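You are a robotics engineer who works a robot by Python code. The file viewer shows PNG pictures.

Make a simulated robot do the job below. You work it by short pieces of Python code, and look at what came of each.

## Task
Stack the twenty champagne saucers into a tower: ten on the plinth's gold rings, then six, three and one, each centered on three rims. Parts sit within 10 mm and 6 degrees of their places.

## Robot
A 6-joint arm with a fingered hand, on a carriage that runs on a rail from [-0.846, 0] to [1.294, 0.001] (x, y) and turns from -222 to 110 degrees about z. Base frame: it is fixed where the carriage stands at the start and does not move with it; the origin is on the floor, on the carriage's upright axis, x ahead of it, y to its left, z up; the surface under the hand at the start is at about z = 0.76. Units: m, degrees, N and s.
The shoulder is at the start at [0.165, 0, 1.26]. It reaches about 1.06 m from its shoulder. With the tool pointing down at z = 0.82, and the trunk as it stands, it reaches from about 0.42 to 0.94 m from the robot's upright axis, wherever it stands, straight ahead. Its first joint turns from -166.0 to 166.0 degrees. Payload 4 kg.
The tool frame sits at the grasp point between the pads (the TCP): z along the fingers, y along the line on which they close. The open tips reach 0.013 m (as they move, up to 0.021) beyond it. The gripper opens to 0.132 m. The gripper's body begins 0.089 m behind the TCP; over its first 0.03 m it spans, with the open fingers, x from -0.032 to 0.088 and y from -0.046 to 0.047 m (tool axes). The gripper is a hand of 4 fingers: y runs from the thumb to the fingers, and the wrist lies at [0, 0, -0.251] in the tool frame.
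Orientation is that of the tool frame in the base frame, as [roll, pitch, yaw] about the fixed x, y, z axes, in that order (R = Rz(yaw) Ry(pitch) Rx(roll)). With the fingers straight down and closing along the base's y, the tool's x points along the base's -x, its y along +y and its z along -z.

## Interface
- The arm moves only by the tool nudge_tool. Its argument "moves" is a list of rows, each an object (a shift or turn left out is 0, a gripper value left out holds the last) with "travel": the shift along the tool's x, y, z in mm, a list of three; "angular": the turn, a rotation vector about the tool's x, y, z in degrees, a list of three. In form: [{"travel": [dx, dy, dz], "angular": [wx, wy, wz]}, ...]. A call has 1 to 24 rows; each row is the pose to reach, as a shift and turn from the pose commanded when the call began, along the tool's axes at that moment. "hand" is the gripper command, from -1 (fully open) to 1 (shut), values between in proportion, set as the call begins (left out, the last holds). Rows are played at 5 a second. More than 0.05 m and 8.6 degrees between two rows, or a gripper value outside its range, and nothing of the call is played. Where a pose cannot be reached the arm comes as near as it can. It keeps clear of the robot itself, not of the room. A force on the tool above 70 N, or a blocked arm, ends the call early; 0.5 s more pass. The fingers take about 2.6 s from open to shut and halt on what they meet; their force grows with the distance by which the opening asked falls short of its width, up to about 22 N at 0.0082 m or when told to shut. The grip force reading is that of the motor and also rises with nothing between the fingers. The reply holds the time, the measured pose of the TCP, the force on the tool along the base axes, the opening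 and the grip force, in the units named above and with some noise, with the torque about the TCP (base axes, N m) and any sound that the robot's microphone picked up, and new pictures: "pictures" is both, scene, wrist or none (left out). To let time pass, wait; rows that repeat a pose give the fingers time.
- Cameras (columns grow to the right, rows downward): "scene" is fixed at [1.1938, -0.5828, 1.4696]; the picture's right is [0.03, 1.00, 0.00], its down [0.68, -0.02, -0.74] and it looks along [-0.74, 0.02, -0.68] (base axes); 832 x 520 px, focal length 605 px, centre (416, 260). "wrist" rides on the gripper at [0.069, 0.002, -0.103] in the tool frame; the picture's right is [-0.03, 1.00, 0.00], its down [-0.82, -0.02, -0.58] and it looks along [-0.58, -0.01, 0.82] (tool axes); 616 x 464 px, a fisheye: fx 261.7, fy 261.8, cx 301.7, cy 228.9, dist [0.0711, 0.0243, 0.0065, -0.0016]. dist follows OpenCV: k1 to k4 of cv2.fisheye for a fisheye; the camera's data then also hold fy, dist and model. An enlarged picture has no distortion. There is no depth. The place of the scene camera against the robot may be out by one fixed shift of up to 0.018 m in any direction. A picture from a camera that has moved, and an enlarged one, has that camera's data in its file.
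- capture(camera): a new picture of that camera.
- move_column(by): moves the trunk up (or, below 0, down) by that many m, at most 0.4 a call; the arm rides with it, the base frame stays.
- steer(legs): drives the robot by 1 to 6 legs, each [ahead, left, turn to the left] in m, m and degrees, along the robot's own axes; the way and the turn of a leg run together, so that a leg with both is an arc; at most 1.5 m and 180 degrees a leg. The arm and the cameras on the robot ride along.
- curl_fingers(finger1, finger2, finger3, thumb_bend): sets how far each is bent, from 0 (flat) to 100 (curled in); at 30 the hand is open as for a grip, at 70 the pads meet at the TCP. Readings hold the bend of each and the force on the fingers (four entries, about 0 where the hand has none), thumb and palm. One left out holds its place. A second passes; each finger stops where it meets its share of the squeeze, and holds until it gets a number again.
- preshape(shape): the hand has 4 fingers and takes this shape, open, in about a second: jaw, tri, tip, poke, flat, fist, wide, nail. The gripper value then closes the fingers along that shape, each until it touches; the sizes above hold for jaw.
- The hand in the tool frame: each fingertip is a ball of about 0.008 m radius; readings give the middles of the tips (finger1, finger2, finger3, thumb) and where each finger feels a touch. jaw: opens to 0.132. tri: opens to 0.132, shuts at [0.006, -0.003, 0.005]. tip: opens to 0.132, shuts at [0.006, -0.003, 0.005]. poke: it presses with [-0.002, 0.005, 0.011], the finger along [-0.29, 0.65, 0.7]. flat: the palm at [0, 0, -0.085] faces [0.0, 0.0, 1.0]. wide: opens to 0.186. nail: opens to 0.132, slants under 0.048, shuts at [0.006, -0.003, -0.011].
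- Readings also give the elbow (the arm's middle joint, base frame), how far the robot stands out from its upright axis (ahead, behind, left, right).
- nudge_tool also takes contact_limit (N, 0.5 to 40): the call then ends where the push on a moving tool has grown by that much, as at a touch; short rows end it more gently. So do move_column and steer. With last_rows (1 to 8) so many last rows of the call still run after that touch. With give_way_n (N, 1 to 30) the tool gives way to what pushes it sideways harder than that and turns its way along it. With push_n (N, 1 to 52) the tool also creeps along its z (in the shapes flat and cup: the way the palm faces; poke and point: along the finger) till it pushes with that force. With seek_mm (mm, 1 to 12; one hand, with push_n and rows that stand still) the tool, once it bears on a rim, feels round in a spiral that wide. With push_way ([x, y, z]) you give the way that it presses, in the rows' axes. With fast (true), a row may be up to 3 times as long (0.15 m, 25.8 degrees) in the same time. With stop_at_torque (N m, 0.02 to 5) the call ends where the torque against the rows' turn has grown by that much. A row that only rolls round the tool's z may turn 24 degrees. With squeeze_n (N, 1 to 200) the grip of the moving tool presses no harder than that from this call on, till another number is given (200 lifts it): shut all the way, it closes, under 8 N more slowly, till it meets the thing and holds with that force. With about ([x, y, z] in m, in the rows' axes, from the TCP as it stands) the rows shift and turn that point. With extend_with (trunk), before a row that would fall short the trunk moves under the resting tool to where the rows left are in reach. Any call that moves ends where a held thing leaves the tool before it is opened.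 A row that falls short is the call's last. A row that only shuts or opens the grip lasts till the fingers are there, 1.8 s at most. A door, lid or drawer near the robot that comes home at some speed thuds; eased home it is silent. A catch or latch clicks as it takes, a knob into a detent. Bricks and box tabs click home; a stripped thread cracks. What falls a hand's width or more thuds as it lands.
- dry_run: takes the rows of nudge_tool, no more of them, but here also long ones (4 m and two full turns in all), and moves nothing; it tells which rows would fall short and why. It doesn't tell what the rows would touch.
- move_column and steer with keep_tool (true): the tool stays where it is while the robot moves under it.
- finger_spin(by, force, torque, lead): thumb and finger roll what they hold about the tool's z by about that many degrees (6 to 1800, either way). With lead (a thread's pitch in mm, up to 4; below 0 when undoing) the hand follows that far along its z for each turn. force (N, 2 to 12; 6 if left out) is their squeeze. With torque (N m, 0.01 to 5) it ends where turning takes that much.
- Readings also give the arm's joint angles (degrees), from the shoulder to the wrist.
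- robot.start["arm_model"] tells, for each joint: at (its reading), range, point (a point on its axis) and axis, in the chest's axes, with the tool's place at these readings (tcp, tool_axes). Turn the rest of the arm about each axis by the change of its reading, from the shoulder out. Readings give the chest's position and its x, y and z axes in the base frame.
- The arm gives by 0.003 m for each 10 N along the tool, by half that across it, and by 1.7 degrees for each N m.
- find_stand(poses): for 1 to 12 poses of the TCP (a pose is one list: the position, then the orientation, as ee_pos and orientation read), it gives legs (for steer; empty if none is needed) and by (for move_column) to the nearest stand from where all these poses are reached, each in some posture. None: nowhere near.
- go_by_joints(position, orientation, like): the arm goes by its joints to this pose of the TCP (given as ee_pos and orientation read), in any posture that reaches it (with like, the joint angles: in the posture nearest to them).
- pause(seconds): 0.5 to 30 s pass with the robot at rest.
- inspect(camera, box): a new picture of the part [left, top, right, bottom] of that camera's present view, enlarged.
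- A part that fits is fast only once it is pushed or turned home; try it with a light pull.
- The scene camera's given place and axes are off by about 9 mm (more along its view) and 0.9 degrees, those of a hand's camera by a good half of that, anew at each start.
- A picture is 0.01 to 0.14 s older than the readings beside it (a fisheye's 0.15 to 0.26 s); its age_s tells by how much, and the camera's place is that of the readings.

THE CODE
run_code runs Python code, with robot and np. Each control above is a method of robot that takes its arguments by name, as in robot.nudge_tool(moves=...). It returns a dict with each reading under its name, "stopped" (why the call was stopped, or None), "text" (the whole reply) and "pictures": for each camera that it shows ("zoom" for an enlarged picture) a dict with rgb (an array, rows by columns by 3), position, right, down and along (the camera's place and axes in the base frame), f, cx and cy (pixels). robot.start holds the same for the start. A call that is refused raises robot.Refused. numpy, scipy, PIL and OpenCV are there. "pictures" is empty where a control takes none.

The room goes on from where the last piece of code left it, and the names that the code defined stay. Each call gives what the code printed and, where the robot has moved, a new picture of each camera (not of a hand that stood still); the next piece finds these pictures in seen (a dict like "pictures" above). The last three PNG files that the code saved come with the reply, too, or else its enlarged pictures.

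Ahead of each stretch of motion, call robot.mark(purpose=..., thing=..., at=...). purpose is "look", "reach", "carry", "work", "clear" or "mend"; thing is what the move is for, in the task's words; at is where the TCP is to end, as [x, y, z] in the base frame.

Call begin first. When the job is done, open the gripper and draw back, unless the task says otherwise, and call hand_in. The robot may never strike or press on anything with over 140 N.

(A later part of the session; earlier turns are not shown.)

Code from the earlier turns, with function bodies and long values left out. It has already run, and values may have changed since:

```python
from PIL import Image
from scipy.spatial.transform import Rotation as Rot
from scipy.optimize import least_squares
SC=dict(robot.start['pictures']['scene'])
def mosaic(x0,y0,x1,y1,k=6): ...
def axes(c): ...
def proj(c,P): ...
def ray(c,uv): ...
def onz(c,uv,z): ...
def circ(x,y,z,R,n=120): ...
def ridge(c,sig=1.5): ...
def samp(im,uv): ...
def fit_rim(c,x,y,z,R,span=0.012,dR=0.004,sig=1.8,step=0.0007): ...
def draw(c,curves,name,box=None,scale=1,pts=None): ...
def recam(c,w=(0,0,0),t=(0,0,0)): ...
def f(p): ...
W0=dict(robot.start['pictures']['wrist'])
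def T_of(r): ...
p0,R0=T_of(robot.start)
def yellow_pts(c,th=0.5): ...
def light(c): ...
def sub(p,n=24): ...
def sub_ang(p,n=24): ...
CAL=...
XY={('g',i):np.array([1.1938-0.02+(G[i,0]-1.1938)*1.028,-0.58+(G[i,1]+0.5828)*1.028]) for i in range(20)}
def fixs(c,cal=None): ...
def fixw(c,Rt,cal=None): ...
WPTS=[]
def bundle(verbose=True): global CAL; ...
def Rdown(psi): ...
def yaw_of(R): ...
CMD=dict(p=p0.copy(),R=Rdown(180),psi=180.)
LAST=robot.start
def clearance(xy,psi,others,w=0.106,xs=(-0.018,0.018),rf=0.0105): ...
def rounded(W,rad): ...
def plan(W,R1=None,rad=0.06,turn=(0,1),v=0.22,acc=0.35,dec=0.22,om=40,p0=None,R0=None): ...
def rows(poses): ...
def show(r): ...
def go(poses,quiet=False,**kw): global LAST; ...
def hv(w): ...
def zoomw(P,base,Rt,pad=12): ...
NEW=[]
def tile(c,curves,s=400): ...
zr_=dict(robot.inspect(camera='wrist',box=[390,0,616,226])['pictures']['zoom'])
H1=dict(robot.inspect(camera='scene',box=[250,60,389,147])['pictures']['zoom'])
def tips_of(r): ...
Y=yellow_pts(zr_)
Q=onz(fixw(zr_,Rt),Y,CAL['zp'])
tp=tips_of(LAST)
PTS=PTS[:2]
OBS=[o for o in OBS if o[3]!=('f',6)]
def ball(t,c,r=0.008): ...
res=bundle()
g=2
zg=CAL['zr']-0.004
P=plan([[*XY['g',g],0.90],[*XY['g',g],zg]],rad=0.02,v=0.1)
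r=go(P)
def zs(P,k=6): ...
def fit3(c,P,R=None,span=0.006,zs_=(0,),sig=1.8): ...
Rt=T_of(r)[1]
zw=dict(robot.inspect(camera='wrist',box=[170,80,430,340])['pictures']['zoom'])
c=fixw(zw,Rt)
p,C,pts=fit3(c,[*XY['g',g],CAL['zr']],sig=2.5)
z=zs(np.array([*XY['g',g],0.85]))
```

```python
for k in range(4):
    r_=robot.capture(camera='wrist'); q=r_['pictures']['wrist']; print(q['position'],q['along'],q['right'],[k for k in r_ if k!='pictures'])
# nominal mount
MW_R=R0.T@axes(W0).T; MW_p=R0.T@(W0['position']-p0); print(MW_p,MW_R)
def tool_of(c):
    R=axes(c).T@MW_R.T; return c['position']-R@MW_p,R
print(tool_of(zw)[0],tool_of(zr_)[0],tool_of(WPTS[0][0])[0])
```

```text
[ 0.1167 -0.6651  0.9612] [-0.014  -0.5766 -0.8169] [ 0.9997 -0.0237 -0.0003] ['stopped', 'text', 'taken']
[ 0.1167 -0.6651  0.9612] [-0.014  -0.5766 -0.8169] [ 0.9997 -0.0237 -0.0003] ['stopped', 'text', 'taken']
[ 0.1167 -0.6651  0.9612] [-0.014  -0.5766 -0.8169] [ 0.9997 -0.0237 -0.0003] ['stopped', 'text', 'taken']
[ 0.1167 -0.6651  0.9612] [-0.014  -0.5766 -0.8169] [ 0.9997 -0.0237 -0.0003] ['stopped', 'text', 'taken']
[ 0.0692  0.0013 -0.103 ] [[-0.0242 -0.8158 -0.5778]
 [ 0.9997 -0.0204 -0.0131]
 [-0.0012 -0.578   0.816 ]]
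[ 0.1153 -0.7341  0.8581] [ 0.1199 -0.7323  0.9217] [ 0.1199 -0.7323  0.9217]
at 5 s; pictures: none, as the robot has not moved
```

```python
OBS.append(('w',light(zw),Rt,('g',2),sub(pts),0.0005))
for i in (3,0):
    z=zoomw(circ(*XY['g',i],CAL['zr'],CAL['R']),dict(seen['wrist']),Rt); c=fixw(z,Rt)
    p,pts=fit_rim(c,*XY['g',i],CAL['zr'],CAL['R'],span=0.012,dR=0.002,sig=1.8); print(i,p,p[:2]-XY['g',i])
    if p[3]>70: OBS.append(('w',light(z),Rt,('g',i),sub(pts),0.0007))
res=bundle(); print(XY['g',2],XY['r',1])
robot.mark(purpose='reach',thing='champagne saucer',at=[float(a) for a in CMD['p']])
r=go([(CMD['p'],CMD['R'])],hand=1,squeeze_n=10); print(r['text'])
Rt=T_of(r)[1]; zw2=dict(robot.inspect(camera='wrist',box=[170,80,430,340])['pictures']['zoom']); c=fixw(zw2,Rt)
p,C,pts=fit3(c,[*XY['g',g],CAL['zr']],sig=2.5); print(p,C,Rt.T@(C-tool_of(zw2)[0]))
draw(c,[circ(*C,CAL['R'],30)],'a.png')
z=zs(np.array([*XY['g',g],0.85])); Image.fromarray(z['rgb']).save('b.png')
```

```text
3 [-0.068  -0.6994  0.0433 91.      0.3572] [0.0047 0.0002]
0 [ 0.1117 -0.9536  0.0432 48.      0.2221] [0.001  0.0069]
{'sw': array([-0.0024,  0.0004, -0.0049]), 'st': array([0.0082, 0.0033, 0.0196]), 'ww': array([ 0.0018, -0.0071, -0.0056]), 'wt': array([0.0046, 0.0039, 0.0003]), 'zr': np.float64(0.8607), 'zp': np.float64(0.7653), 'zf': np.float64(0.7548), 'R': np.float64(0.0447), 'Rr': np.float64(0.0365), 'Rf': np.float64(0.0306)}
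sd [0.0006 0.0005 0.0024 0.0029 0.0028 0.0015 0.0009 0.0011 0.0023 0.0004 0.0004 0.0007 0.0008 0.001  0.001  0.0001 0.0001 0.0001 0.001  0.0011]
[ 0.1156 -0.736 ] [ 0.3099 -0.5802]
t 7.2 pos [0.1163, -0.7332, 0.8587] ori [-179.9, 0.0, 90.0] F [0.5, -0.6, -0.6] w 0.0732 gf 10.2 ff [9.6, 8.3, 8.6, 0.1, 9.0, 0.0] stop None
time_s: 7.2
ee_pos: [0.1163, -0.7332, 0.8587]
orientation: [-179.9, 0.0, 90.0]
wrist_force: [0.5, -0.6, -0.6]
mean force: [0.31, -0.04, 0.19]
moment: [-0.02, -0.04, 0.03]
grip_width: 0.0732
grip_force: 10.2
shape: jaw
bend: [49.0, 48.0, 48.0, 47.0]
finger forces: [9.6, 8.3, 8.6, 0.1, 9.0, 0.0]
fingertips: [[0.0184, 0.0429, 0.005], [-0.0181, 0.0432, 0.0057], [-0.0181, -0.0448, 0.0053], [0.0198, -0.0458, 0.0048]]
touch: [[0.0167, 0.0378, 0.0052], [-0.0181, 0.0383, 0.0036], [-0.0165, -0.0398, 0.0039], [0.0181, -0.0412, 0.0019]]
joint angles: [93.8, 76.4, 0.0, 53.5, -0.1, 50.0, -93.8]
elbow: [0.1374, -0.4187, 1.3233]
joints allow a turn about the tool's z of: [260.0, -70.0]
trunk travel left (down, up): [-0.574, 0.054]
robot x, y, heading: [-0.0008, -0.0008, -0.1]
stands out: [1.524, 1.076, 0.238, 0.785]
chest position: [0.1641, 0.0009, 1.2593]
chest axes: [[1.0, 0.0, 0.0], [0.0, 1.0, 0.0], [0.0, 0.0, 1.0]]
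[  0.1141  -0.7361   0.0443 125.       0.3947] [ 0.114  -0.7367  0.86  ] [-0.0025 -0.0013 -0.0021]
at 7 s; pictures: scene, wrist, a.png, b.png
```

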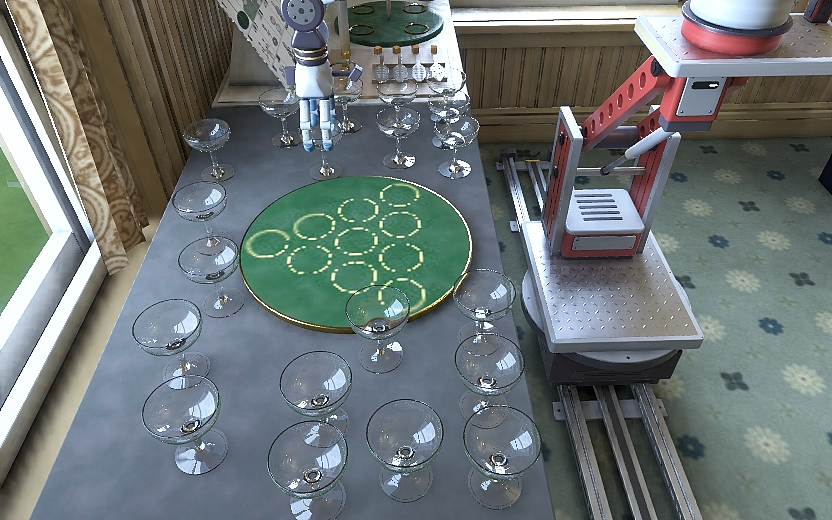

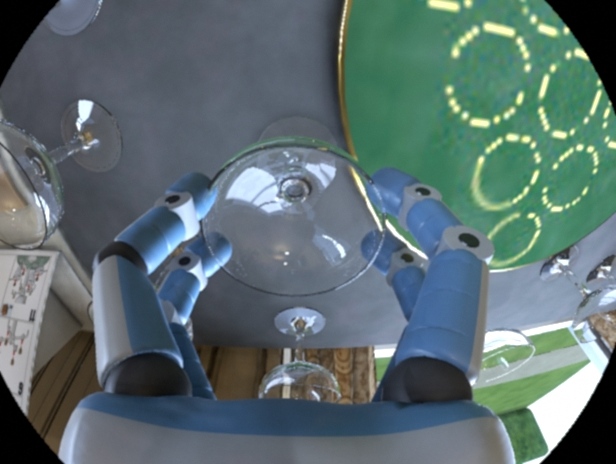

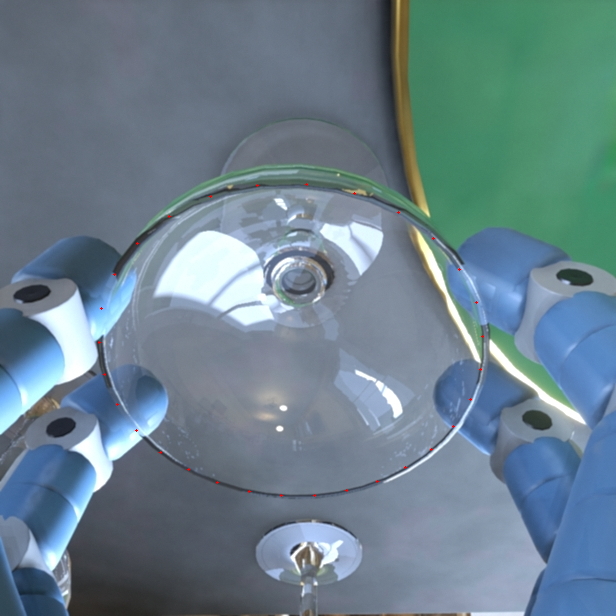

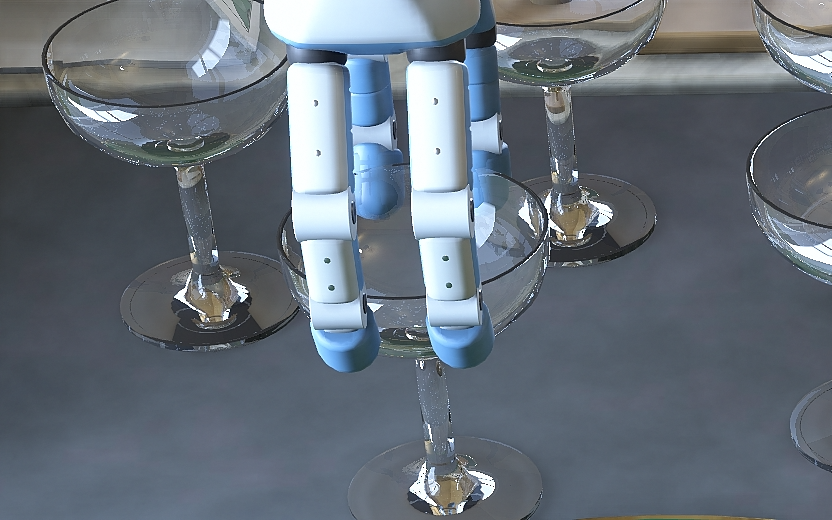

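```python
def bundle(verbose=True):
    global CAL,VOFF
    keys=sorted({('g',o[3][1]) if o[3][0]=='f' else o[3] for o in OBS}); ix={k:18+2*j for j,k in enumerate(keys)}
    vk=lambda c:tuple(np.round(c['position'],4))
    views=sorted({vk(o[1]) for o in OBS if o[0]=='w'}); n0=18+2*len(keys); vi={v:n0+6*j for j,v in enumerate(views)}
    def unpack(p): return dict(sw=p[0:3],st=p[3:6],ww=p[6:9],wt=p[9:12],zr=p[12],zp=p[13],zf=p[14],R=p[15],Rr=p[16],Rf=p[17])
    x0=np.r_[CAL['sw'],CAL['st'],CAL['ww'],CAL['wt'],[CAL[k] for k in('zr','zp','zf','R','Rr','Rf')],np.concatenate([XY[k] for k in keys]),np.zeros(6*len(views))]
    D=[ray(o[1],o[4]) for o in OBS]
    def f(p,split=False):
        cal=unpack(p); out=[]; Rs=Rot.from_rotvec(cal['sw']).as_matrix(); cache={}
        for (kind,c,Rt,k,pts,sg),d in zip(OBS,D):
            if kind=='s': Rc,pos=Rs,c['position']+cal['st']
            else:
                j=vi[vk(c)]
                if j not in cache: cache[j]=(Rot.from_rotvec(Rt@cal['ww']+p[j:j+3]).as_matrix(),c['position']+Rt@cal['wt']+p[j+3:j+6])
                Rc,pos=cache[j]
            z,R={'g':(cal['zr'],cal['R']),'r':(cal['zp'],cal['Rr']),'f':(cal['zf'],cal['Rf'])}[k[0]]
            j=ix[('g',k[1]) if k[0]=='f' else k]; dd=d@Rc.T; Q=pos+dd*((z-pos[2])/dd[:,2])[:,None]
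            out.append((np.hypot(Q[:,0]-p[j],Q[:,1]-p[j+1])-R)/sg*0.0434/cal['R']*0.7)
        for c,P,uv,sg in PTS:
            cc=fixs(c,cal); out.append((proj(cc,P)[0]-uv)/cc['f']*np.linalg.norm(P-cc['position'])/sg)
        for c,Rt,P,uv,sg in WPTS:
            cc=fixw(c,Rt,cal); d=ray(cc,uv)[0]; e=P-cc['position']; out.append((e-d*(e@d))/sg)
        out.append(np.r_[cal['sw']/0.012,cal['st']/0.013,cal['ww']/0.007,cal['wt']/0.004,(cal['zf']-0.763)/0.005])
        out.append((p[n0:].reshape(-1,6)/[.002,.002,.002,.0008,.0008,.0008]).ravel())
        return out if split else np.concatenate(out)
    r=least_squares(f,x0,loss='soft_l1',f_scale=2.5,x_scale=0.001)
    CAL=unpack(r.x); VOFF=r.x[n0:].reshape(-1,6)
    for k in keys: XY[k]=r.x[ix[k]:ix[k]+2].copy()
    sd=np.sqrt(np.diag(np.linalg.inv(r.jac.T@r.jac)))
    if verbose: print({k:np.round(v,4) for k,v in CAL.items()}); print('sd',sd[:20]); print(VOFF)
    return f(r.x,True)
# tips seen by the wrist camera, in that picture's own tool pose
WPTS=[(c,Rt_,tool_of(c)[0]+tool_of(c)[1]@(Rdown(90).T@(P-np.array([0.1213,-0.7326,0.9213]))),uv,0.0015) for c,Rt_,P,uv,sg in WPTS]
res=bundle(); print(XY['g',2],XY['r',1])
def lattice():
    ij=np.array([(-1.5,1),(-.5,1),(.5,1),(1.5,1),(-1,0),(0,0),(1,0),(-.5,-1),(.5,-1),(0,-2)])*[1,np.sqrt(3)/2]
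    zc=ij[:,0]+1j*ij[:,1]; w=np.array([complex(*XY['r',i]) for i in range(10)])
    a,b=np.linalg.lstsq(np.c_[zc,np.ones(10)],w,rcond=None)[0]; return zc,a,b
zc,a,b=lattice(); print(abs(a),np.degrees(np.angle(a)),b)
c=fixw(zw2,Rt); p,C,pts=fit3(c,[*XY['g',2],CAL['zr']],sig=2.5); print(p,C,Rt.T@(C-tool_of(zw2)[0]))
```

```text
{'sw': array([-0.0023,  0.0001, -0.006 ]), 'st': array([-0.0069,  0.0022,  0.014 ]), 'ww': array([-0.0003, -0.0078, -0.0039]), 'wt': array([ 0.0059,  0.0025, -0.0004]), 'zr': np.float64(0.8631), 'zp': np.float64(0.7692), 'zf': np.float64(0.7585), 'R': np.float64(0.0441), 'Rr': np.float64(0.0361), 'Rf': np.float64(0.0302)}
sd [0.0004 0.0004 0.0033 0.0038 0.0035 0.002  0.0015 0.0016 0.0033 0.0006 0.0006 0.0008 0.0009 0.0011 0.0011 0.0002 0.0002 0.0001 0.0014 0.0014]
[[-0.0005 -0.0002 -0.0005 -0.0002  0.0002  0.0015]
 [ 0.0009  0.0006  0.0011  0.0003 -0.0003 -0.0008]
 [ 0.0003 -0.0011 -0.0004 -0.0005 -0.0002  0.0003]]
[ 0.1147 -0.7339] [ 0.3072 -0.5802]
0.09196858411640718 -0.1246440198335051 (0.35295623890861116-0.660006309448635j)
[  0.1128  -0.7336   0.0436 127.       0.4017] [ 0.1128 -0.7343  0.8621] [-0.0001 -0.0025 -0.0042]
at 7 s; pictures: none, as the robot has not moved
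```

```python
HG=0.1055
_h=np.r_[0,0,0.004,0.012,np.linspace(0.02,0.06,5),HG-0.041*np.cos(np.linspace(0.15,np.pi/2,14)),HG]
_r=np.r_[0,0.0355,0.0355,0.012,[0.006]*5,0.045*np.sin(np.linspace(0.15,np.pi/2,14)),0.0]
WORLD={('t',i):np.r_[XY['g',i],CAL['zr']] for i in range(20)}   # rim centres
def gg(a,b):
    d=np.hypot(*(a-b)[:2]); dz=a[2]-b[2]
    return np.sqrt(np.maximum(d-_r[:,None]-_r[None],0)**2+(dz+_h[:,None]-_h[None])**2).min() if abs(dz)>HG else np.min(np.where(abs(dz+_h[:,None]-_h[None])<0.004,d-_r[:,None]-_r[None],np.sqrt(np.maximum(d-_r[:,None]-_r[None],0)**2+(dz+_h[:,None]-_h[None])**2)))
def handballs(w):
    y=w/2+0.008; B=[]
    for x in(-.018,.018):
        for s in(-1,1): B+=[(x,s*y,0.004,.0105),(x,s*(y+.002),-0.011,.0105),(x,s*(y*.5+.028),-0.04,.013),(x,s*.036,-0.08,.014)]
    B+=[(0,.02,-.12,.038),(0,-.02,-.12,.038),(.07,0,-.11,.028),(0,0,-.18,.05),(0,0,-.25,.065)]
    return np.array(B)
def check(poses,held=None,w=0.09,skip=(),start=True):
    B=handballs(w); best=[(9,None,None),(9,None,None)]
    ps=([(CMD['p'],CMD['R'])] if start else [])+list(poses); pp=[]
    for (a,Ra),(b,Rb) in zip(ps[:-1],ps[1:]): pp+=[((a+b)/2,Ra),(b,Rb)]
    for n,(p,R) in enumerate(pp):
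        C=p+B[:,:3]@R.T
        for k,g in WORLD.items():
            if k in skip or np.hypot(*(g-p)[:2])>0.25: continue
            d=np.hypot(*(C-g)[:,:2].T); e=(np.sqrt(np.maximum(d[:,None]-_r[None],0)**2+(C[:,2,None]-(g[2]-HG+_h)[None])**2).min(1)-B[:,3]).min()
            if e<best[0][0]: best[0]=(round(float(e),4),k,n//2)
            if held is not None:
                e=gg(p+R@held,g)
                if e<best[1][0]: best[1]=(round(float(e),4),k,n//2)
    return best
def ok(P):
    d=robot.dry_run(moves=rows(P))['text']
    if 'every row is in reach' not in d: print(d); return False
    return True
PITCH=0.094
zc,a,b=lattice(); TG={i:np.array([(b+a/abs(a)*PITCH*zc[i]).real,(b+a/abs(a)*PITCH*zc[i]).imag]) for i in range(10)}
WORLD.pop(('t',2)); HELD=np.array([0,-0.0015,-0.004]); ZG=CMD['p'][2]
tgt=np.r_[TG[1]-(Rdown(90)@HELD)[:2],ZG+0.0107]
P=plan([CMD['p']+[0,0,0.05],tgt+[0,0,0.04],tgt+[0,0,0.012]],rad=[(0.04,0.06),(0.06,0.025)]); print(len(P),check(P,HELD)); assert ok(P)
robot.mark(purpose='carry',thing='champagne saucer',at=[float(a) for a in tgt])
r=go(P); print(r['fingertips'])
def held_meas(r,C0):
    Rt=T_of(r)[1]; zw=dict(robot.inspect(camera='wrist',box=[170,80,430,340])['pictures']['zoom']); c=fixw(zw,Rt)
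    p,C,pts=fit3(c,C0,sig=2.5); pt,Rc=tool_of(zw); print('wrist',p[3:],C,Rc.T@(C-pt))
    z=zs(C0-[0,0,0.045],5); s=fixs(z); p,pts=fit_rim(s,*C0,CAL['R'],span=0.005,dR=0.001,sig=1.5); print('scene rim',p)
    q,pts=fit_rim(s,C0[0],C0[1],C0[2]-(CAL['zr']-CAL['zf']),CAL['Rf'],span=0.005,dR=0.0005,sig=1.1); print('scene foot',q)
    draw(s,[circ(p[0],p[1],C0[2],p[2],24),circ(q[0],q[1],C0[2]-(CAL['zr']-CAL['zf']),q[2],24)],'a.png')
    return C,p,q
C0=CMD['p']+CMD['R']@HELD; print(C0); held_meas(r,C0)
```

```text
11 [(0.0574, ('t', 5), 4), (0.0669, ('t', 5), 3)]
t 9.8 pos [0.3083, -0.58, 0.8812] ori [-179.9, 0.0, 90.0] F [0.5, 0.1, -1.2] w 0.0731 gf 9.6 ff [9.2, 8.5, 8.7, 0.0, 8.5, 0.1] stop None
[[0.0184, 0.0429, 0.005], [-0.0181, 0.0432, 0.0057], [-0.0181, -0.0448, 0.0053], [0.0198, -0.0458, 0.0048]]
[ 0.3061 -0.5785  0.886 ]
wrist [70.      0.3508] [ 0.3041 -0.5796  0.8846] [-0.0004 -0.0027 -0.0033]
scene rim [  0.3058  -0.5805   0.044  121.       0.4604]
scene foot [ 0.3106 -0.5769  0.0289 47.      0.2865]
at 10 s; pictures: scene, wrist, a.png
```

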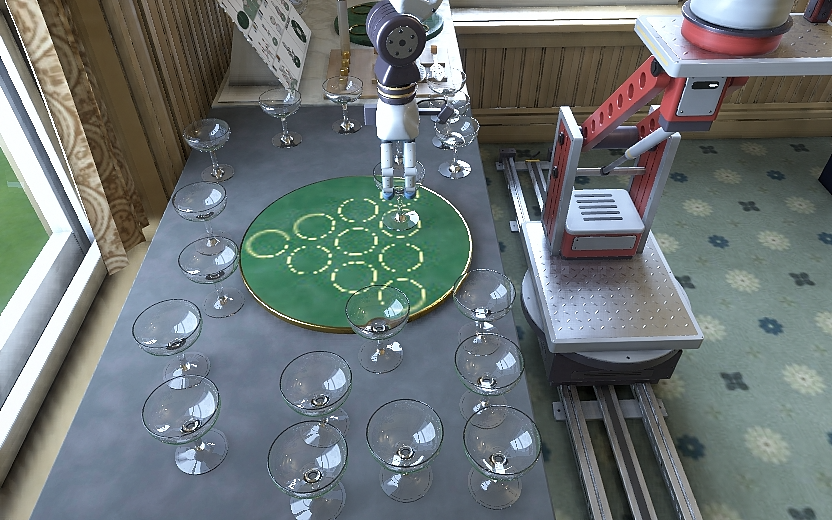

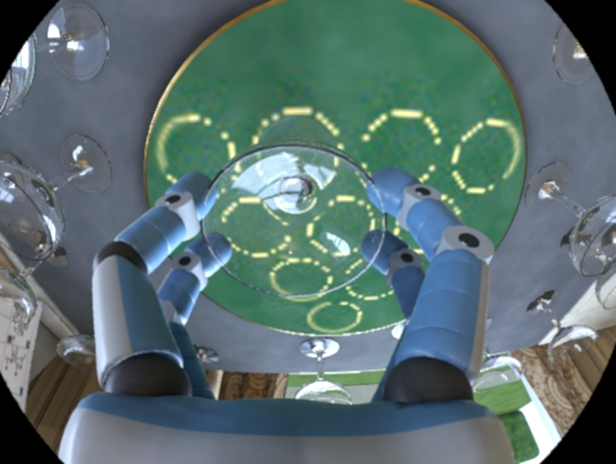

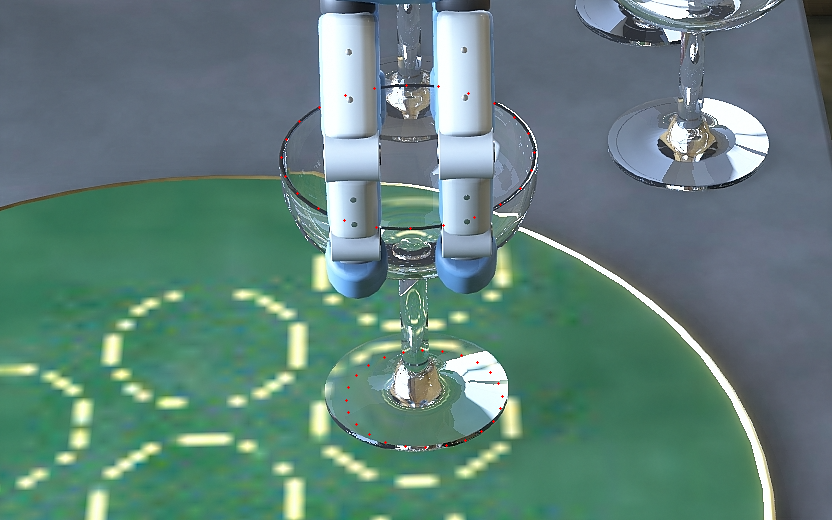

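```python
tgt2=tgt+[0,0.001,0]
P=[(tgt2+[0,0,d/1000],CMD['R']) for d in (8.5,5,3,1.8,0.8,-0.2,-1.2,-2.2,-3.2,-4.2)]
robot.mark(purpose='carry',thing='champagne saucer',at=[float(a) for a in tgt2])
r=go(P,contact_limit=2.5); print(tgt2)
```

```text
STOPPED time_s: 12.0
ee_pos: [0.3089, -0.5781, 0.8708]
orientation: [-179.9, 0.0, 90.0]
wrist_force: [0.3, 0.9, 0.6]
moment: [-0.03, 0.0, -0.01]
grip_width: 0.0732
grip_force: 10.2
shape: jaw
bend: [49.0, 48.0, 48.0, 48.0]
finger forces: [9.4, 8.5, 8.7, 0.1, 8.7, 0.1]
fingertips: [[0.0184, 0.0429, 0.005], [-0.0181, 0.0432, 0.0057], [-0.0181, -0.0448, 0.0053], [0.0198, -0.0458, 0.0048]]
touch: [[0.0175, 0.0371, 0.005], [-0.018, 0.0389, 0.0051], [-0.0179, -0.0396, 0.0032], [0.0181, -0.0411, 0.0029]]
joint angles: [76.0, 60.0, 0.0, 92.5, -0.2, 27.5, -75.9]
elbow: [0.259, -0.3761, 1.4387]
joints allow a turn about the tool's z of: [250.0, -90.0]
trunk travel left (down, up): [-0.574, 0.054]
robot x, y, heading: [-0.0008, -0.0008, -0.1]
stands out: [1.524, 1.076, 0.238, 0.636]
chest position: [0.1641, 0.0009, 1.2593]
chest axes: [[1.0, 0.0, 0.0], [0.0, 1.0, 0.0], [0.0, 0.0, 1.0]]
stopped in row 8: the force on the tool changed by as much as was asked; the commanded pose now lies on the row's line, as far along as the tool got
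t 12.0 pos [0.3089, -0.5781, 0.8708] ori [-179.9, 0.0, 90.0] F [0.3, 0.9, 0.6] w 0.0732 gf 10.2 ff [9.4, 8.5, 8.7, 0.1, 8.7, 0.1] stop stopped in row 8: the force on the tool changed by as much as was asked; the commanded pose now lies on the row's line, as far along as the tool got
[ 0.3076 -0.5775  0.87  ]
at 12 s; pictures: scene, wrist
```

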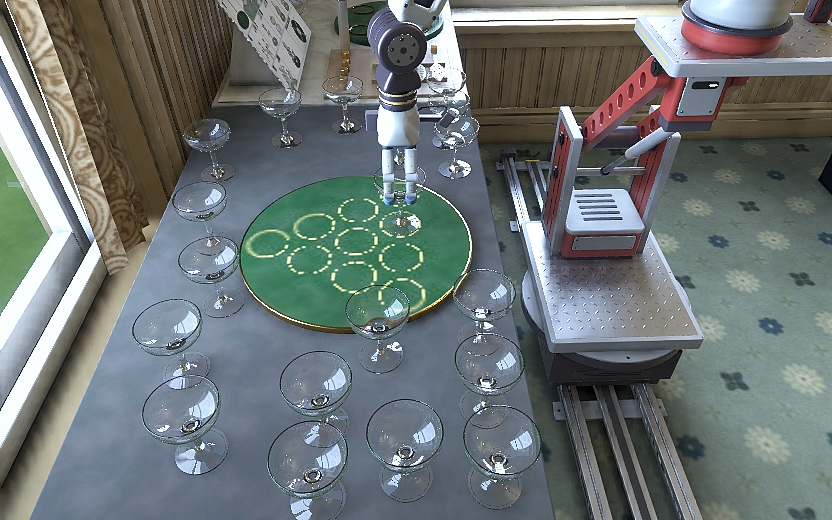

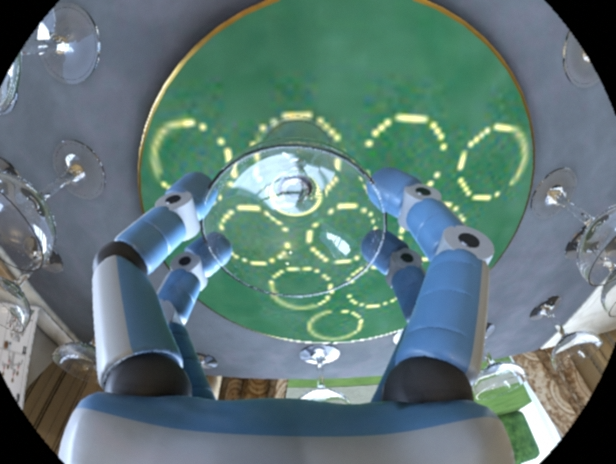

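```python
CMD['p']=np.r_[tgt2[:2]+[0.0009,-0.0006],0.8706]; CMD['R']=Rdown(90)
DEV=[]
def go(poses,quiet=False,**kw):
    global LAST
    r=robot.nudge_tool(moves=rows(poses),**kw); LAST=r; pm,Rm=T_of(r)
    if r['stopped'] is None:
        CMD['p'],CMD['R']=poses[-1][0].copy(),poses[-1][1].copy(); DEV.append(pm-CMD['p'])
    elif 'changed by as much' in r['stopped']:
        pts=np.array([CMD['p']]+[p for p,_ in poses]); Q=np.concatenate([np.linspace(a,b,40) for a,b in zip(pts[:-1],pts[1:])])
        CMD['p']=Q[np.abs(Q[:,2]-pm[2]).argmin()].copy(); CMD['R']=poses[-1][1].copy()
    else:
        print('STOPPED',r['text']); CMD['p'],CMD['R']=pm,Rm; raise RuntimeError('stopped')
    if not quiet: show(r)
    for k in r:
        if 'sound' in k or 'heard' in k: print('SOUND',r[k])
    return r
def show(r):
    print('t',r['time_s'],'pos',r['ee_pos'],'dev',((np.array(r['ee_pos'])-CMD['p'])*1000).round(1),r['orientation'],'F',r['wrist_force'],'w',r['grip_width'],'ff',r['finger forces'],(r['stopped'] or '')[:18])
def profile(poses,held,w,skip=()):
    B=handballs(w); ps=[(CMD['p'],CMD['R'])]+list(poses); pp=[ps[0]]
    for (a,Ra),(b,Rb) in zip(ps[:-1],ps[1:]): pp+=[((a+b)/2,Rb),(b,Rb)]
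    out=[]
    for p,R in pp:
        C=p+B[:,:3]@R.T; m=[1,1]
        for k,g in WORLD.items():
            if k in skip or np.hypot(*(g-p)[:2])>0.22: continue
            d=np.hypot(*(C-g)[:,:2].T)
            m[0]=min(m[0],(np.sqrt(np.maximum(d[:,None]-_r[None],0)**2+(C[:,2,None]-(g[2]-HG+_h)[None])**2).min(1)-B[:,3]).min())
            if held is not None: m[1]=min(m[1],gg(p+R@held,g))
        out.append(m)
    return np.array([p for p,_ in pp]),np.array(out)
def route(end,R1,held,w,off=(0,0),off0=(0,0),mid=None,zmin=None,need=0.018):
    s=CMD['p']; z0=max(s[2],end[2])+0.03 if zmin is None else zmin
    for z in np.arange(z0,z0+0.35,0.01):
        for rr in (0.10,0.06,0.035):
            W=[np.r_[s[:2]+off0,z]]+([np.r_[mid,z]] if mid is not None else [])+[np.r_[end[:2]+off,z],end]
            rad=[(min(rr*.8,(z-s[2])*.65),rr)]+([0.15] if mid is not None else [])+[(rr,min(rr*.8,(z-end[2])*.65))]
            Pp,S=rounded([s]+W,rad); L=S[-1]
            a0=min(0.03,z-s[2]) if held is None else 0.01; a1=min(0.03,z-end[2])
            P=plan(W,R1,rad=rad,turn=(a0/L,1-a1/L))
            X,C=profile(P,held,w); d0=np.linalg.norm(X-X[0],axis=1); d1=np.linalg.norm(X-X[-1],axis=1)
            req=np.minimum(need,np.minimum(C[0][None]-0.0015+0.12*np.maximum(d0-0.015,0)[:,None],C[-1][None]-0.0015+0.12*np.maximum(d1-0.015,0)[:,None]))
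            if (C>=req).all():
                print('route z %.3f r %.2f rows %d start'%(z,rr,len(P)),C[0].round(4),'end',C[-1].round(4)); return P
    raise RuntimeError('no route')
WO=0.108
def reach(g,psi,release=True,w=None,R=None,**kw):
    w=w or WO; end=np.r_[XY['g',g],ZG]; P=route(end,Rdown(psi) if R is None else R,None,w-0.002,**kw)
    if release: P=[(CMD['p'].copy(),CMD['R'].copy())]+P
    assert len(P)<=24 and ok(P)
    if release:
        robot.mark(purpose='clear',thing='champagne saucer',at=[float(a) for a in CMD['p']]); go(P[:1],hand=hv(w),quiet=True); P=P[1:]
    robot.mark(purpose='reach',thing='champagne saucer',at=[float(a) for a in end])
    return go(P)
def wrist_rim(C0,span=0.006):
    zw=dict(robot.inspect(camera='wrist',box=[170,80,430,340])['pictures']['zoom']); pt,Rc=tool_of(zw); c=fixw(zw,Rc)
    p,C,pts=fit3(c,C0,sig=2.5,span=span); return Rc.T@(C-pt),C,p[3],zw,pts
def scene_rim(C0,span=0.006):
    z=zs(C0); s=fixs(z); p,pts=fit_rim(s,*C0,CAL['R'],span=span,dR=0.0007,sig=1.5); return p,s,pts
ZT=CAL['zr']+0.0115
WORLD['p',1]=np.r_[TG[1],ZT]
r=reach(6,30)
e,C,n,zw,pts=wrist_rim(WORLD['t',6]); print('in hand',e,n)
p,s,_=scene_rim(WORLD['p',1]); print(p,p[:2]-TG[1])
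draw(s,[circ(*XY['r',1],CAL['zp'],CAL['Rr'],24),circ(p[0],p[1],ZT,p[2],24)],'a.png')
```

```text
route z 0.911 r 0.10 rows 13 start [0.0063 1.    ] end [0.0087 1.    ]
t 16.8 pos [0.1148, -0.4617, 0.8586] dev [ 0.7  0.5 -0.7] [179.8, 0.1, 29.9] F [-0.5, -1.1, -0.7] w 0.1079 ff [0.0, 0.1, 0.1, 0.1, 0.1, 0.0] 
in hand [ 0.0007 -0.0007 -0.0012] 177.0
[  0.306   -0.5787   0.0441 176.       0.6533] [-0.0001 -0.0002]
at 17 s; pictures: scene, wrist, a.png
```

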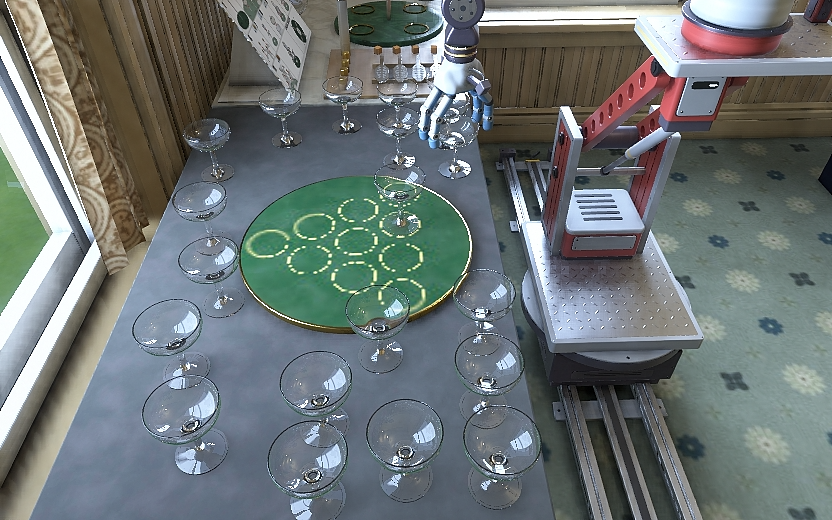

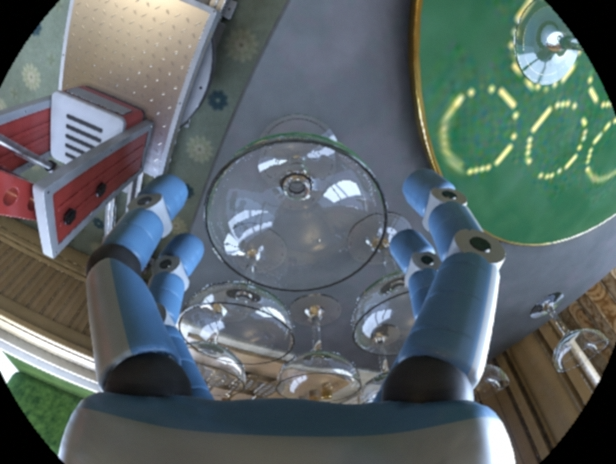

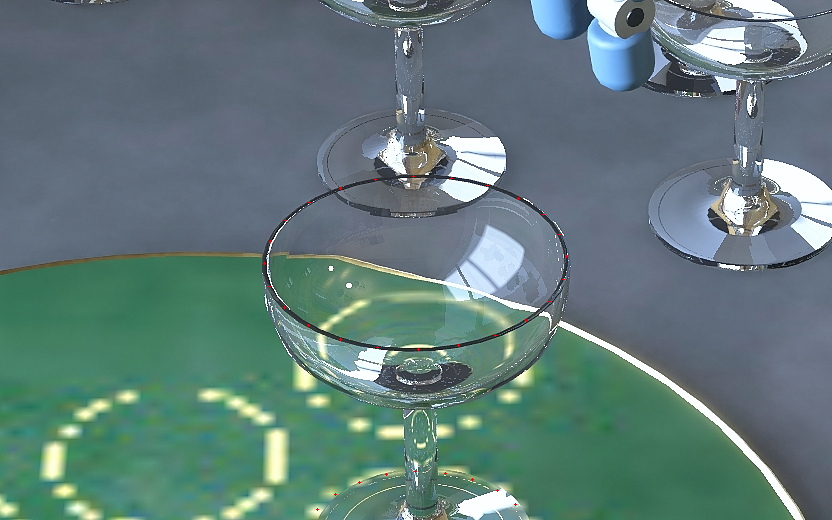

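```python
def grasp(g,sq=9):
    global HELD
    e,C,n,zw,pts=wrist_rim(WORLD['t',g]); print('before grip',e,n)
    assert n>60 and np.hypot(*e[:2])<0.004, 'off centre'
    robot.mark(purpose='reach',thing='champagne saucer',at=[float(a) for a in CMD['p']])
    r=go([(CMD['p'],CMD['R'])],hand=1,squeeze_n=sq)
    e,C,n,zw,pts=wrist_rim(WORLD['t',g]); ft=np.array(r['fingertips']); print('gripped',e,n,'tips mean',ft.mean(0))
    assert 0.066<r['grip_width']<0.084 and n>50
    HELD=np.r_[e[:2],-0.004]; WORLD.pop(('t',g)); return r
def carry(xy,zrim,psi,off=(0,0),up=0.012,R=None,**kw):
    global TGT
    R=Rdown(psi) if R is None else R; TGT=np.r_[xy,zrim]; end=TGT-R@HELD
    P=route(end+[0,0,up],R,HELD,0.08,off=off,**kw); assert ok(P)
    robot.mark(purpose='carry',thing='champagne saucer',at=[float(a) for a in end])
    r=go(P); C0=CMD['p']+CMD['R']@HELD
    e,C,n,zw,pts=wrist_rim(C0); p,s,_=scene_rim(C0); print('held',e,n,'wrist err',(C[:2]-xy).round(4),'scene err',(p[:2]-xy).round(4),p[3])
    return e,C,n,p,s
grasp(6)
e,C,n,p,s=carry(TG[2],ZT,30,off=(0.02,0))
Image.fromarray(s['rgb']).save('a.png')
```

```text
before grip [ 0.0007 -0.0007 -0.0012] 177.0
t 19.1 pos [0.115, -0.4617, 0.8586] dev [ 0.9  0.5 -0.7] [179.8, 0.1, 29.9] F [0.1, -0.3, -0.6] w 0.0727 ff [8.3, 7.9, 8.2, 0.0, 7.8, 0.0] 
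gripped [ 0.0007 -0.0015 -0.0042] 141.0 tips mean [-0.0001 -0.0005  0.0047]
route z 1.003 r 0.06 rows 18 start [0.0252 0.0219] end [0.0076 0.0051]
t 23.2 pos [0.4008, -0.5814, 0.882] dev [ 0.5 -1.1 -0.6] [179.9, -0.1, 30.0] F [0.0, 0.0, -2.1] w 0.0725 ff [8.5, 7.4, 8.3, 0.0, 7.4, 0.0] 
held [ 0.0002 -0.0013 -0.0037] 143.0 wrist err [-0.0005 -0.0014] scene err [ 0.0002 -0.0021] 97.0
at 23 s; pictures: scene, wrist, a.png
```

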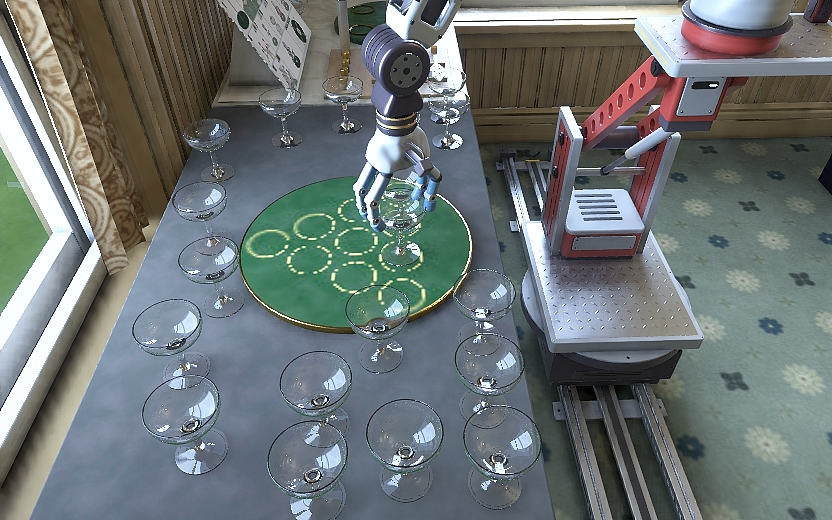

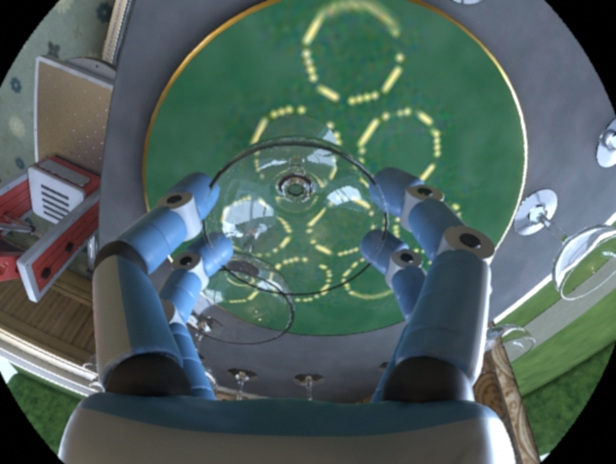

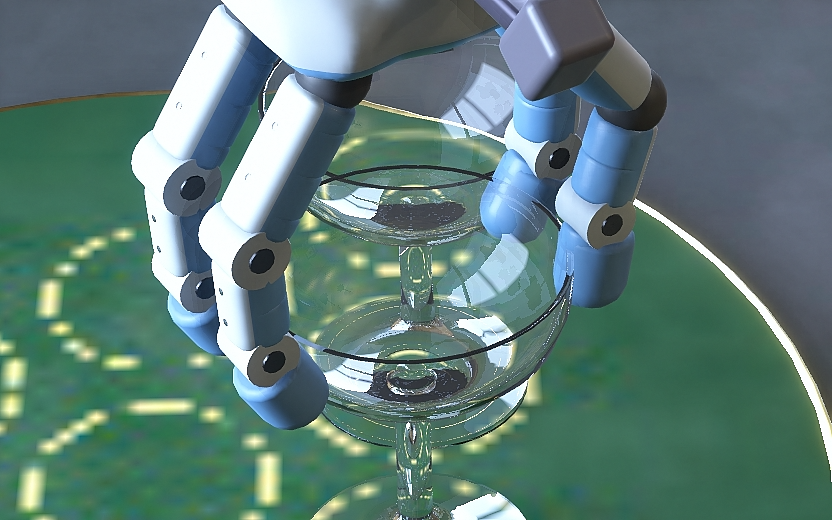

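```python
def setdown(key,corr=(0,0),lim=2.5,deep=4.2):
    end=TGT-CMD['R']@HELD+np.r_[corr,0]; h=(CMD['p'][2]-end[2])*1000
    ds=[h*0.72,h*0.45,3.3,2.0]+list(np.arange(0.8,-deep-.1,-1.0)); P=[]
    for k,d in enumerate(ds):
        u=min(1,(k+1)/2); P.append((np.r_[CMD['p'][:2]*(1-u)+end[:2]*u,end[2]+d/1000],CMD['R']))
    robot.mark(purpose='carry',thing='champagne saucer',at=[float(a) for a in end])
    r=go(P,contact_limit=lim); print('touch at %.1f mm from the expected height'%((r['ee_pos'][2]-end[2])*1000))
    assert r['stopped'] and abs(r['ee_pos'][2]-end[2])<0.003,'no proper touch'
    WORLD[key]=TGT.copy(); return r
def best_psi(g,pn,lo=15,hi=160,need=0.014):
    pp=yaw_of(CMD['R']); oth=[v[:2] for k,v in WORLD.items() if k!=('t',g) and v[2]<0.9]
    c=[(max(0,need-clearance(XY['g',g],ps,oth,WO))*20000+abs(ps-pp)+abs(ps-pn)+0.002*((ps-pp)**2+(ps-pn)**2),ps,clearance(XY['g',g],ps,oth,WO)) for ps in range(lo,hi+1,3)]
    b=min(c); print('glass',g,'psi',b[1],'clear',round(b[2],4)); return b[1]
def verify(keys):
    for k in keys:
        p,s,_=scene_rim(WORLD[k],span=0.005); print(k,'err vs target',((p[:2]-WORLD[k][:2])*1000).round(1),'R %.4f n %d'%(p[2],p[3]))
        if p[3]>90: WORLD[k]=np.r_[p[:2],WORLD[k][2]]
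setdown(('p',2),corr=(0,0.0017))
reach(5,best_psi(5,90)); verify([('p',1),('p',2)])
```

```text
t 25.3 pos [0.4002, -0.5793, 0.8705] dev [-0.1 -0.7  0. ] [-180.0, -0.1, 30.0] F [-0.4, -0.7, 0.4] w 0.0724 ff [8.7, 7.3, 8.1, 0.1, 7.8, 0.0] stopped in row 8: 
touch at -0.1 mm from the expected height
glass 5 psi 60 clear 0.0143
route z 0.910 r 0.10 rows 13 start [0.0086 1.    ] end [0.0087 1.    ]
t 30.1 pos [0.0751, -0.5794, 0.8593] dev [-1.1 -0.4 -0. ] [-179.8, -0.1, 60.1] F [0.0, -0.4, -0.8] w 0.1068 ff [0.0, 0.1, 0.0, 0.0, 0.0, 0.1] 
('p', 1) err vs target [-0.1 -0.2] R 0.0441 n 176
('p', 2) err vs target [-0.4 -0.1] R 0.0441 n 173
at 30 s; pictures: scene, wrist, 090_zoom.png, 091_zoom.png
```

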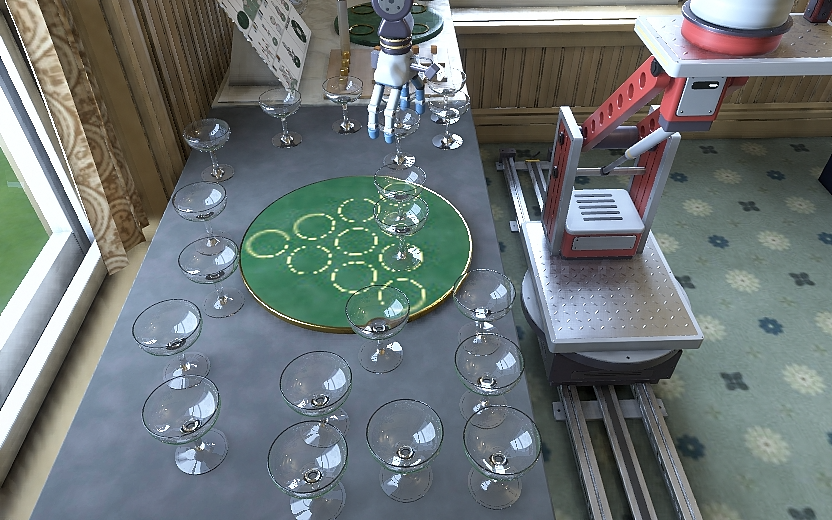

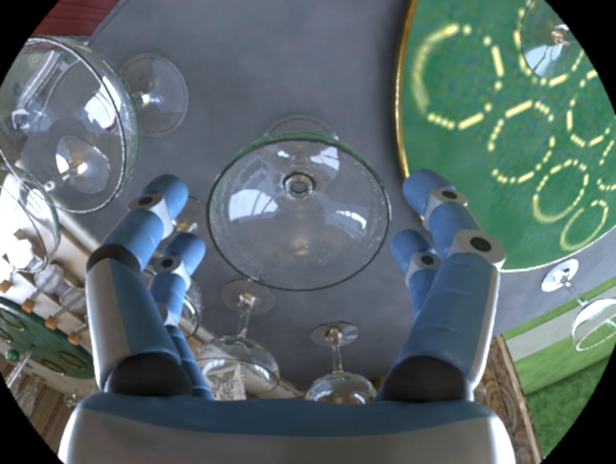

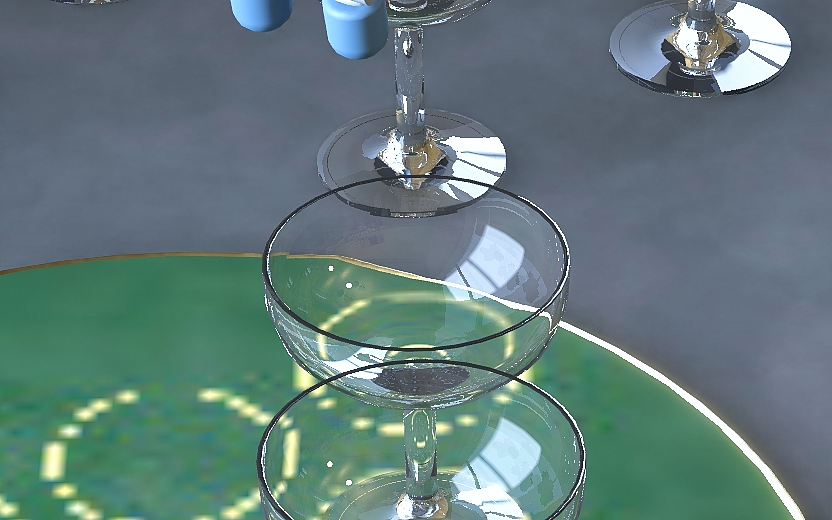

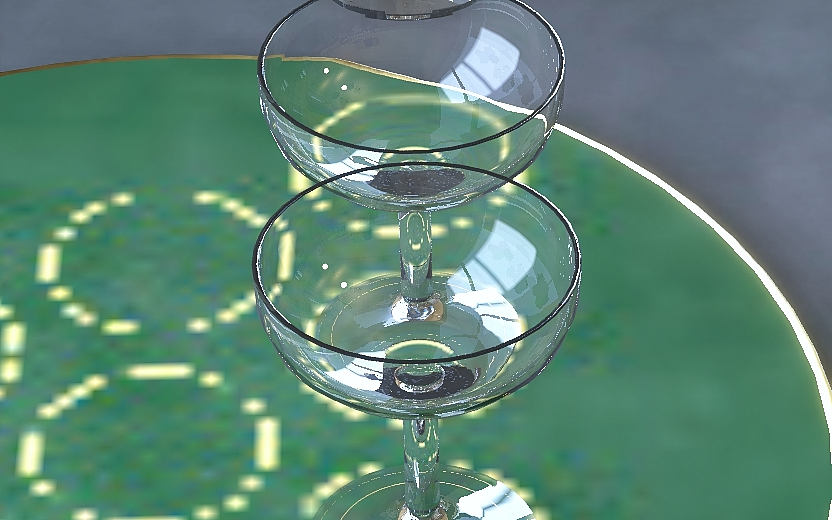

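```python
def place(key,xy,zrim,psi,off=(0,0),**kw):
    e,C,n,p,s=carry(xy,zrim,psi,off=off,**kw)
    ew=C[:2]-xy; es=p[:2]-xy
    if n<50: ew=es
    if p[3]<50: es=ew
    err=np.array([0.5*ew[0]+0.5*es[0],0.3*ew[1]+0.7*es[1]])
    assert np.hypot(*err)<0.004 and np.hypot(*(ew-es))<0.004 and abs(e[2]+0.004)<0.003,'check'
    return setdown(key,corr=-err)
def small(P,k=4):
    z=zs(np.array(P),k); Image.fromarray(z['rgb']).save('a.png')
grasp(5); place(('p',5),TG[5],ZT,90,off=(0,-0.02))
reach(7,best_psi(7,30,lo=9)); verify([('p',1),('p',2),('p',5)]); small([0.353,-0.66,0.83])
```

```text
before grip [ 0.0011  0.0006 -0.0011] 175.0
t 32.2 pos [0.0753, -0.5793, 0.8594] dev [-0.9 -0.3  0.1] [-179.8, -0.1, 60.1] F [-0.3, -0.2, -0.6] w 0.0751 ff [2.7, 3.3, 3.4, 0.0, 2.2, 0.0] 
gripped [ 0.001  -0.0001 -0.0032] 151.0 tips mean [0.0003 0.0003 0.005 ]
route z 0.923 r 0.10 rows 13 start [0.0245 0.0413] end [0.0091 0.0048]
t 35.2 pos [0.3522, -0.663, 0.8818] dev [-0.9 -2.  -0.8] [-180.0, -0.2, 90.0] F [-0.7, 0.3, -1.6] w 0.0727 ff [7.0, 8.3, 7.7, 0.0, 7.4, 0.1] 
held [ 0.0022 -0.0005 -0.0052] 82.0 wrist err [-0.0007  0.0006] scene err [-0.0015 -0.0012] 110.0
t 37.4 pos [0.3537, -0.66, 0.8705] dev [-0.5  0.3  0. ] [-179.9, -0.2, 90.0] F [-0.1, -0.5, 0.4] w 0.0724 ff [7.1, 8.6, 7.8, 0.1, 7.6, 0.0] stopped in row 8: 
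touch at -0.1 mm from the expected height
glass 7 psi 33 clear 0.0161
route z 0.910 r 0.10 rows 15 start [0.0074 1.    ] end [0.0087 1.    ]
t 42.6 pos [0.0026, -0.4699, 0.859] dev [ 0.2 -0.3 -0.3] [-179.7, -0.2, 33.2] F [-0.2, 0.4, -0.1] w 0.1071 ff [0.1, 0.0, 0.0, 0.0, 0.0, 0.0] 
('p', 1) err vs target [0. 0.] R 0.0441 n 177
('p', 2) err vs target [0. 0.] R 0.0441 n 171
('p', 5) err vs target [-0.6 -0. ] R 0.0441 n 174
at 43 s; pictures: scene, wrist, a.png
```

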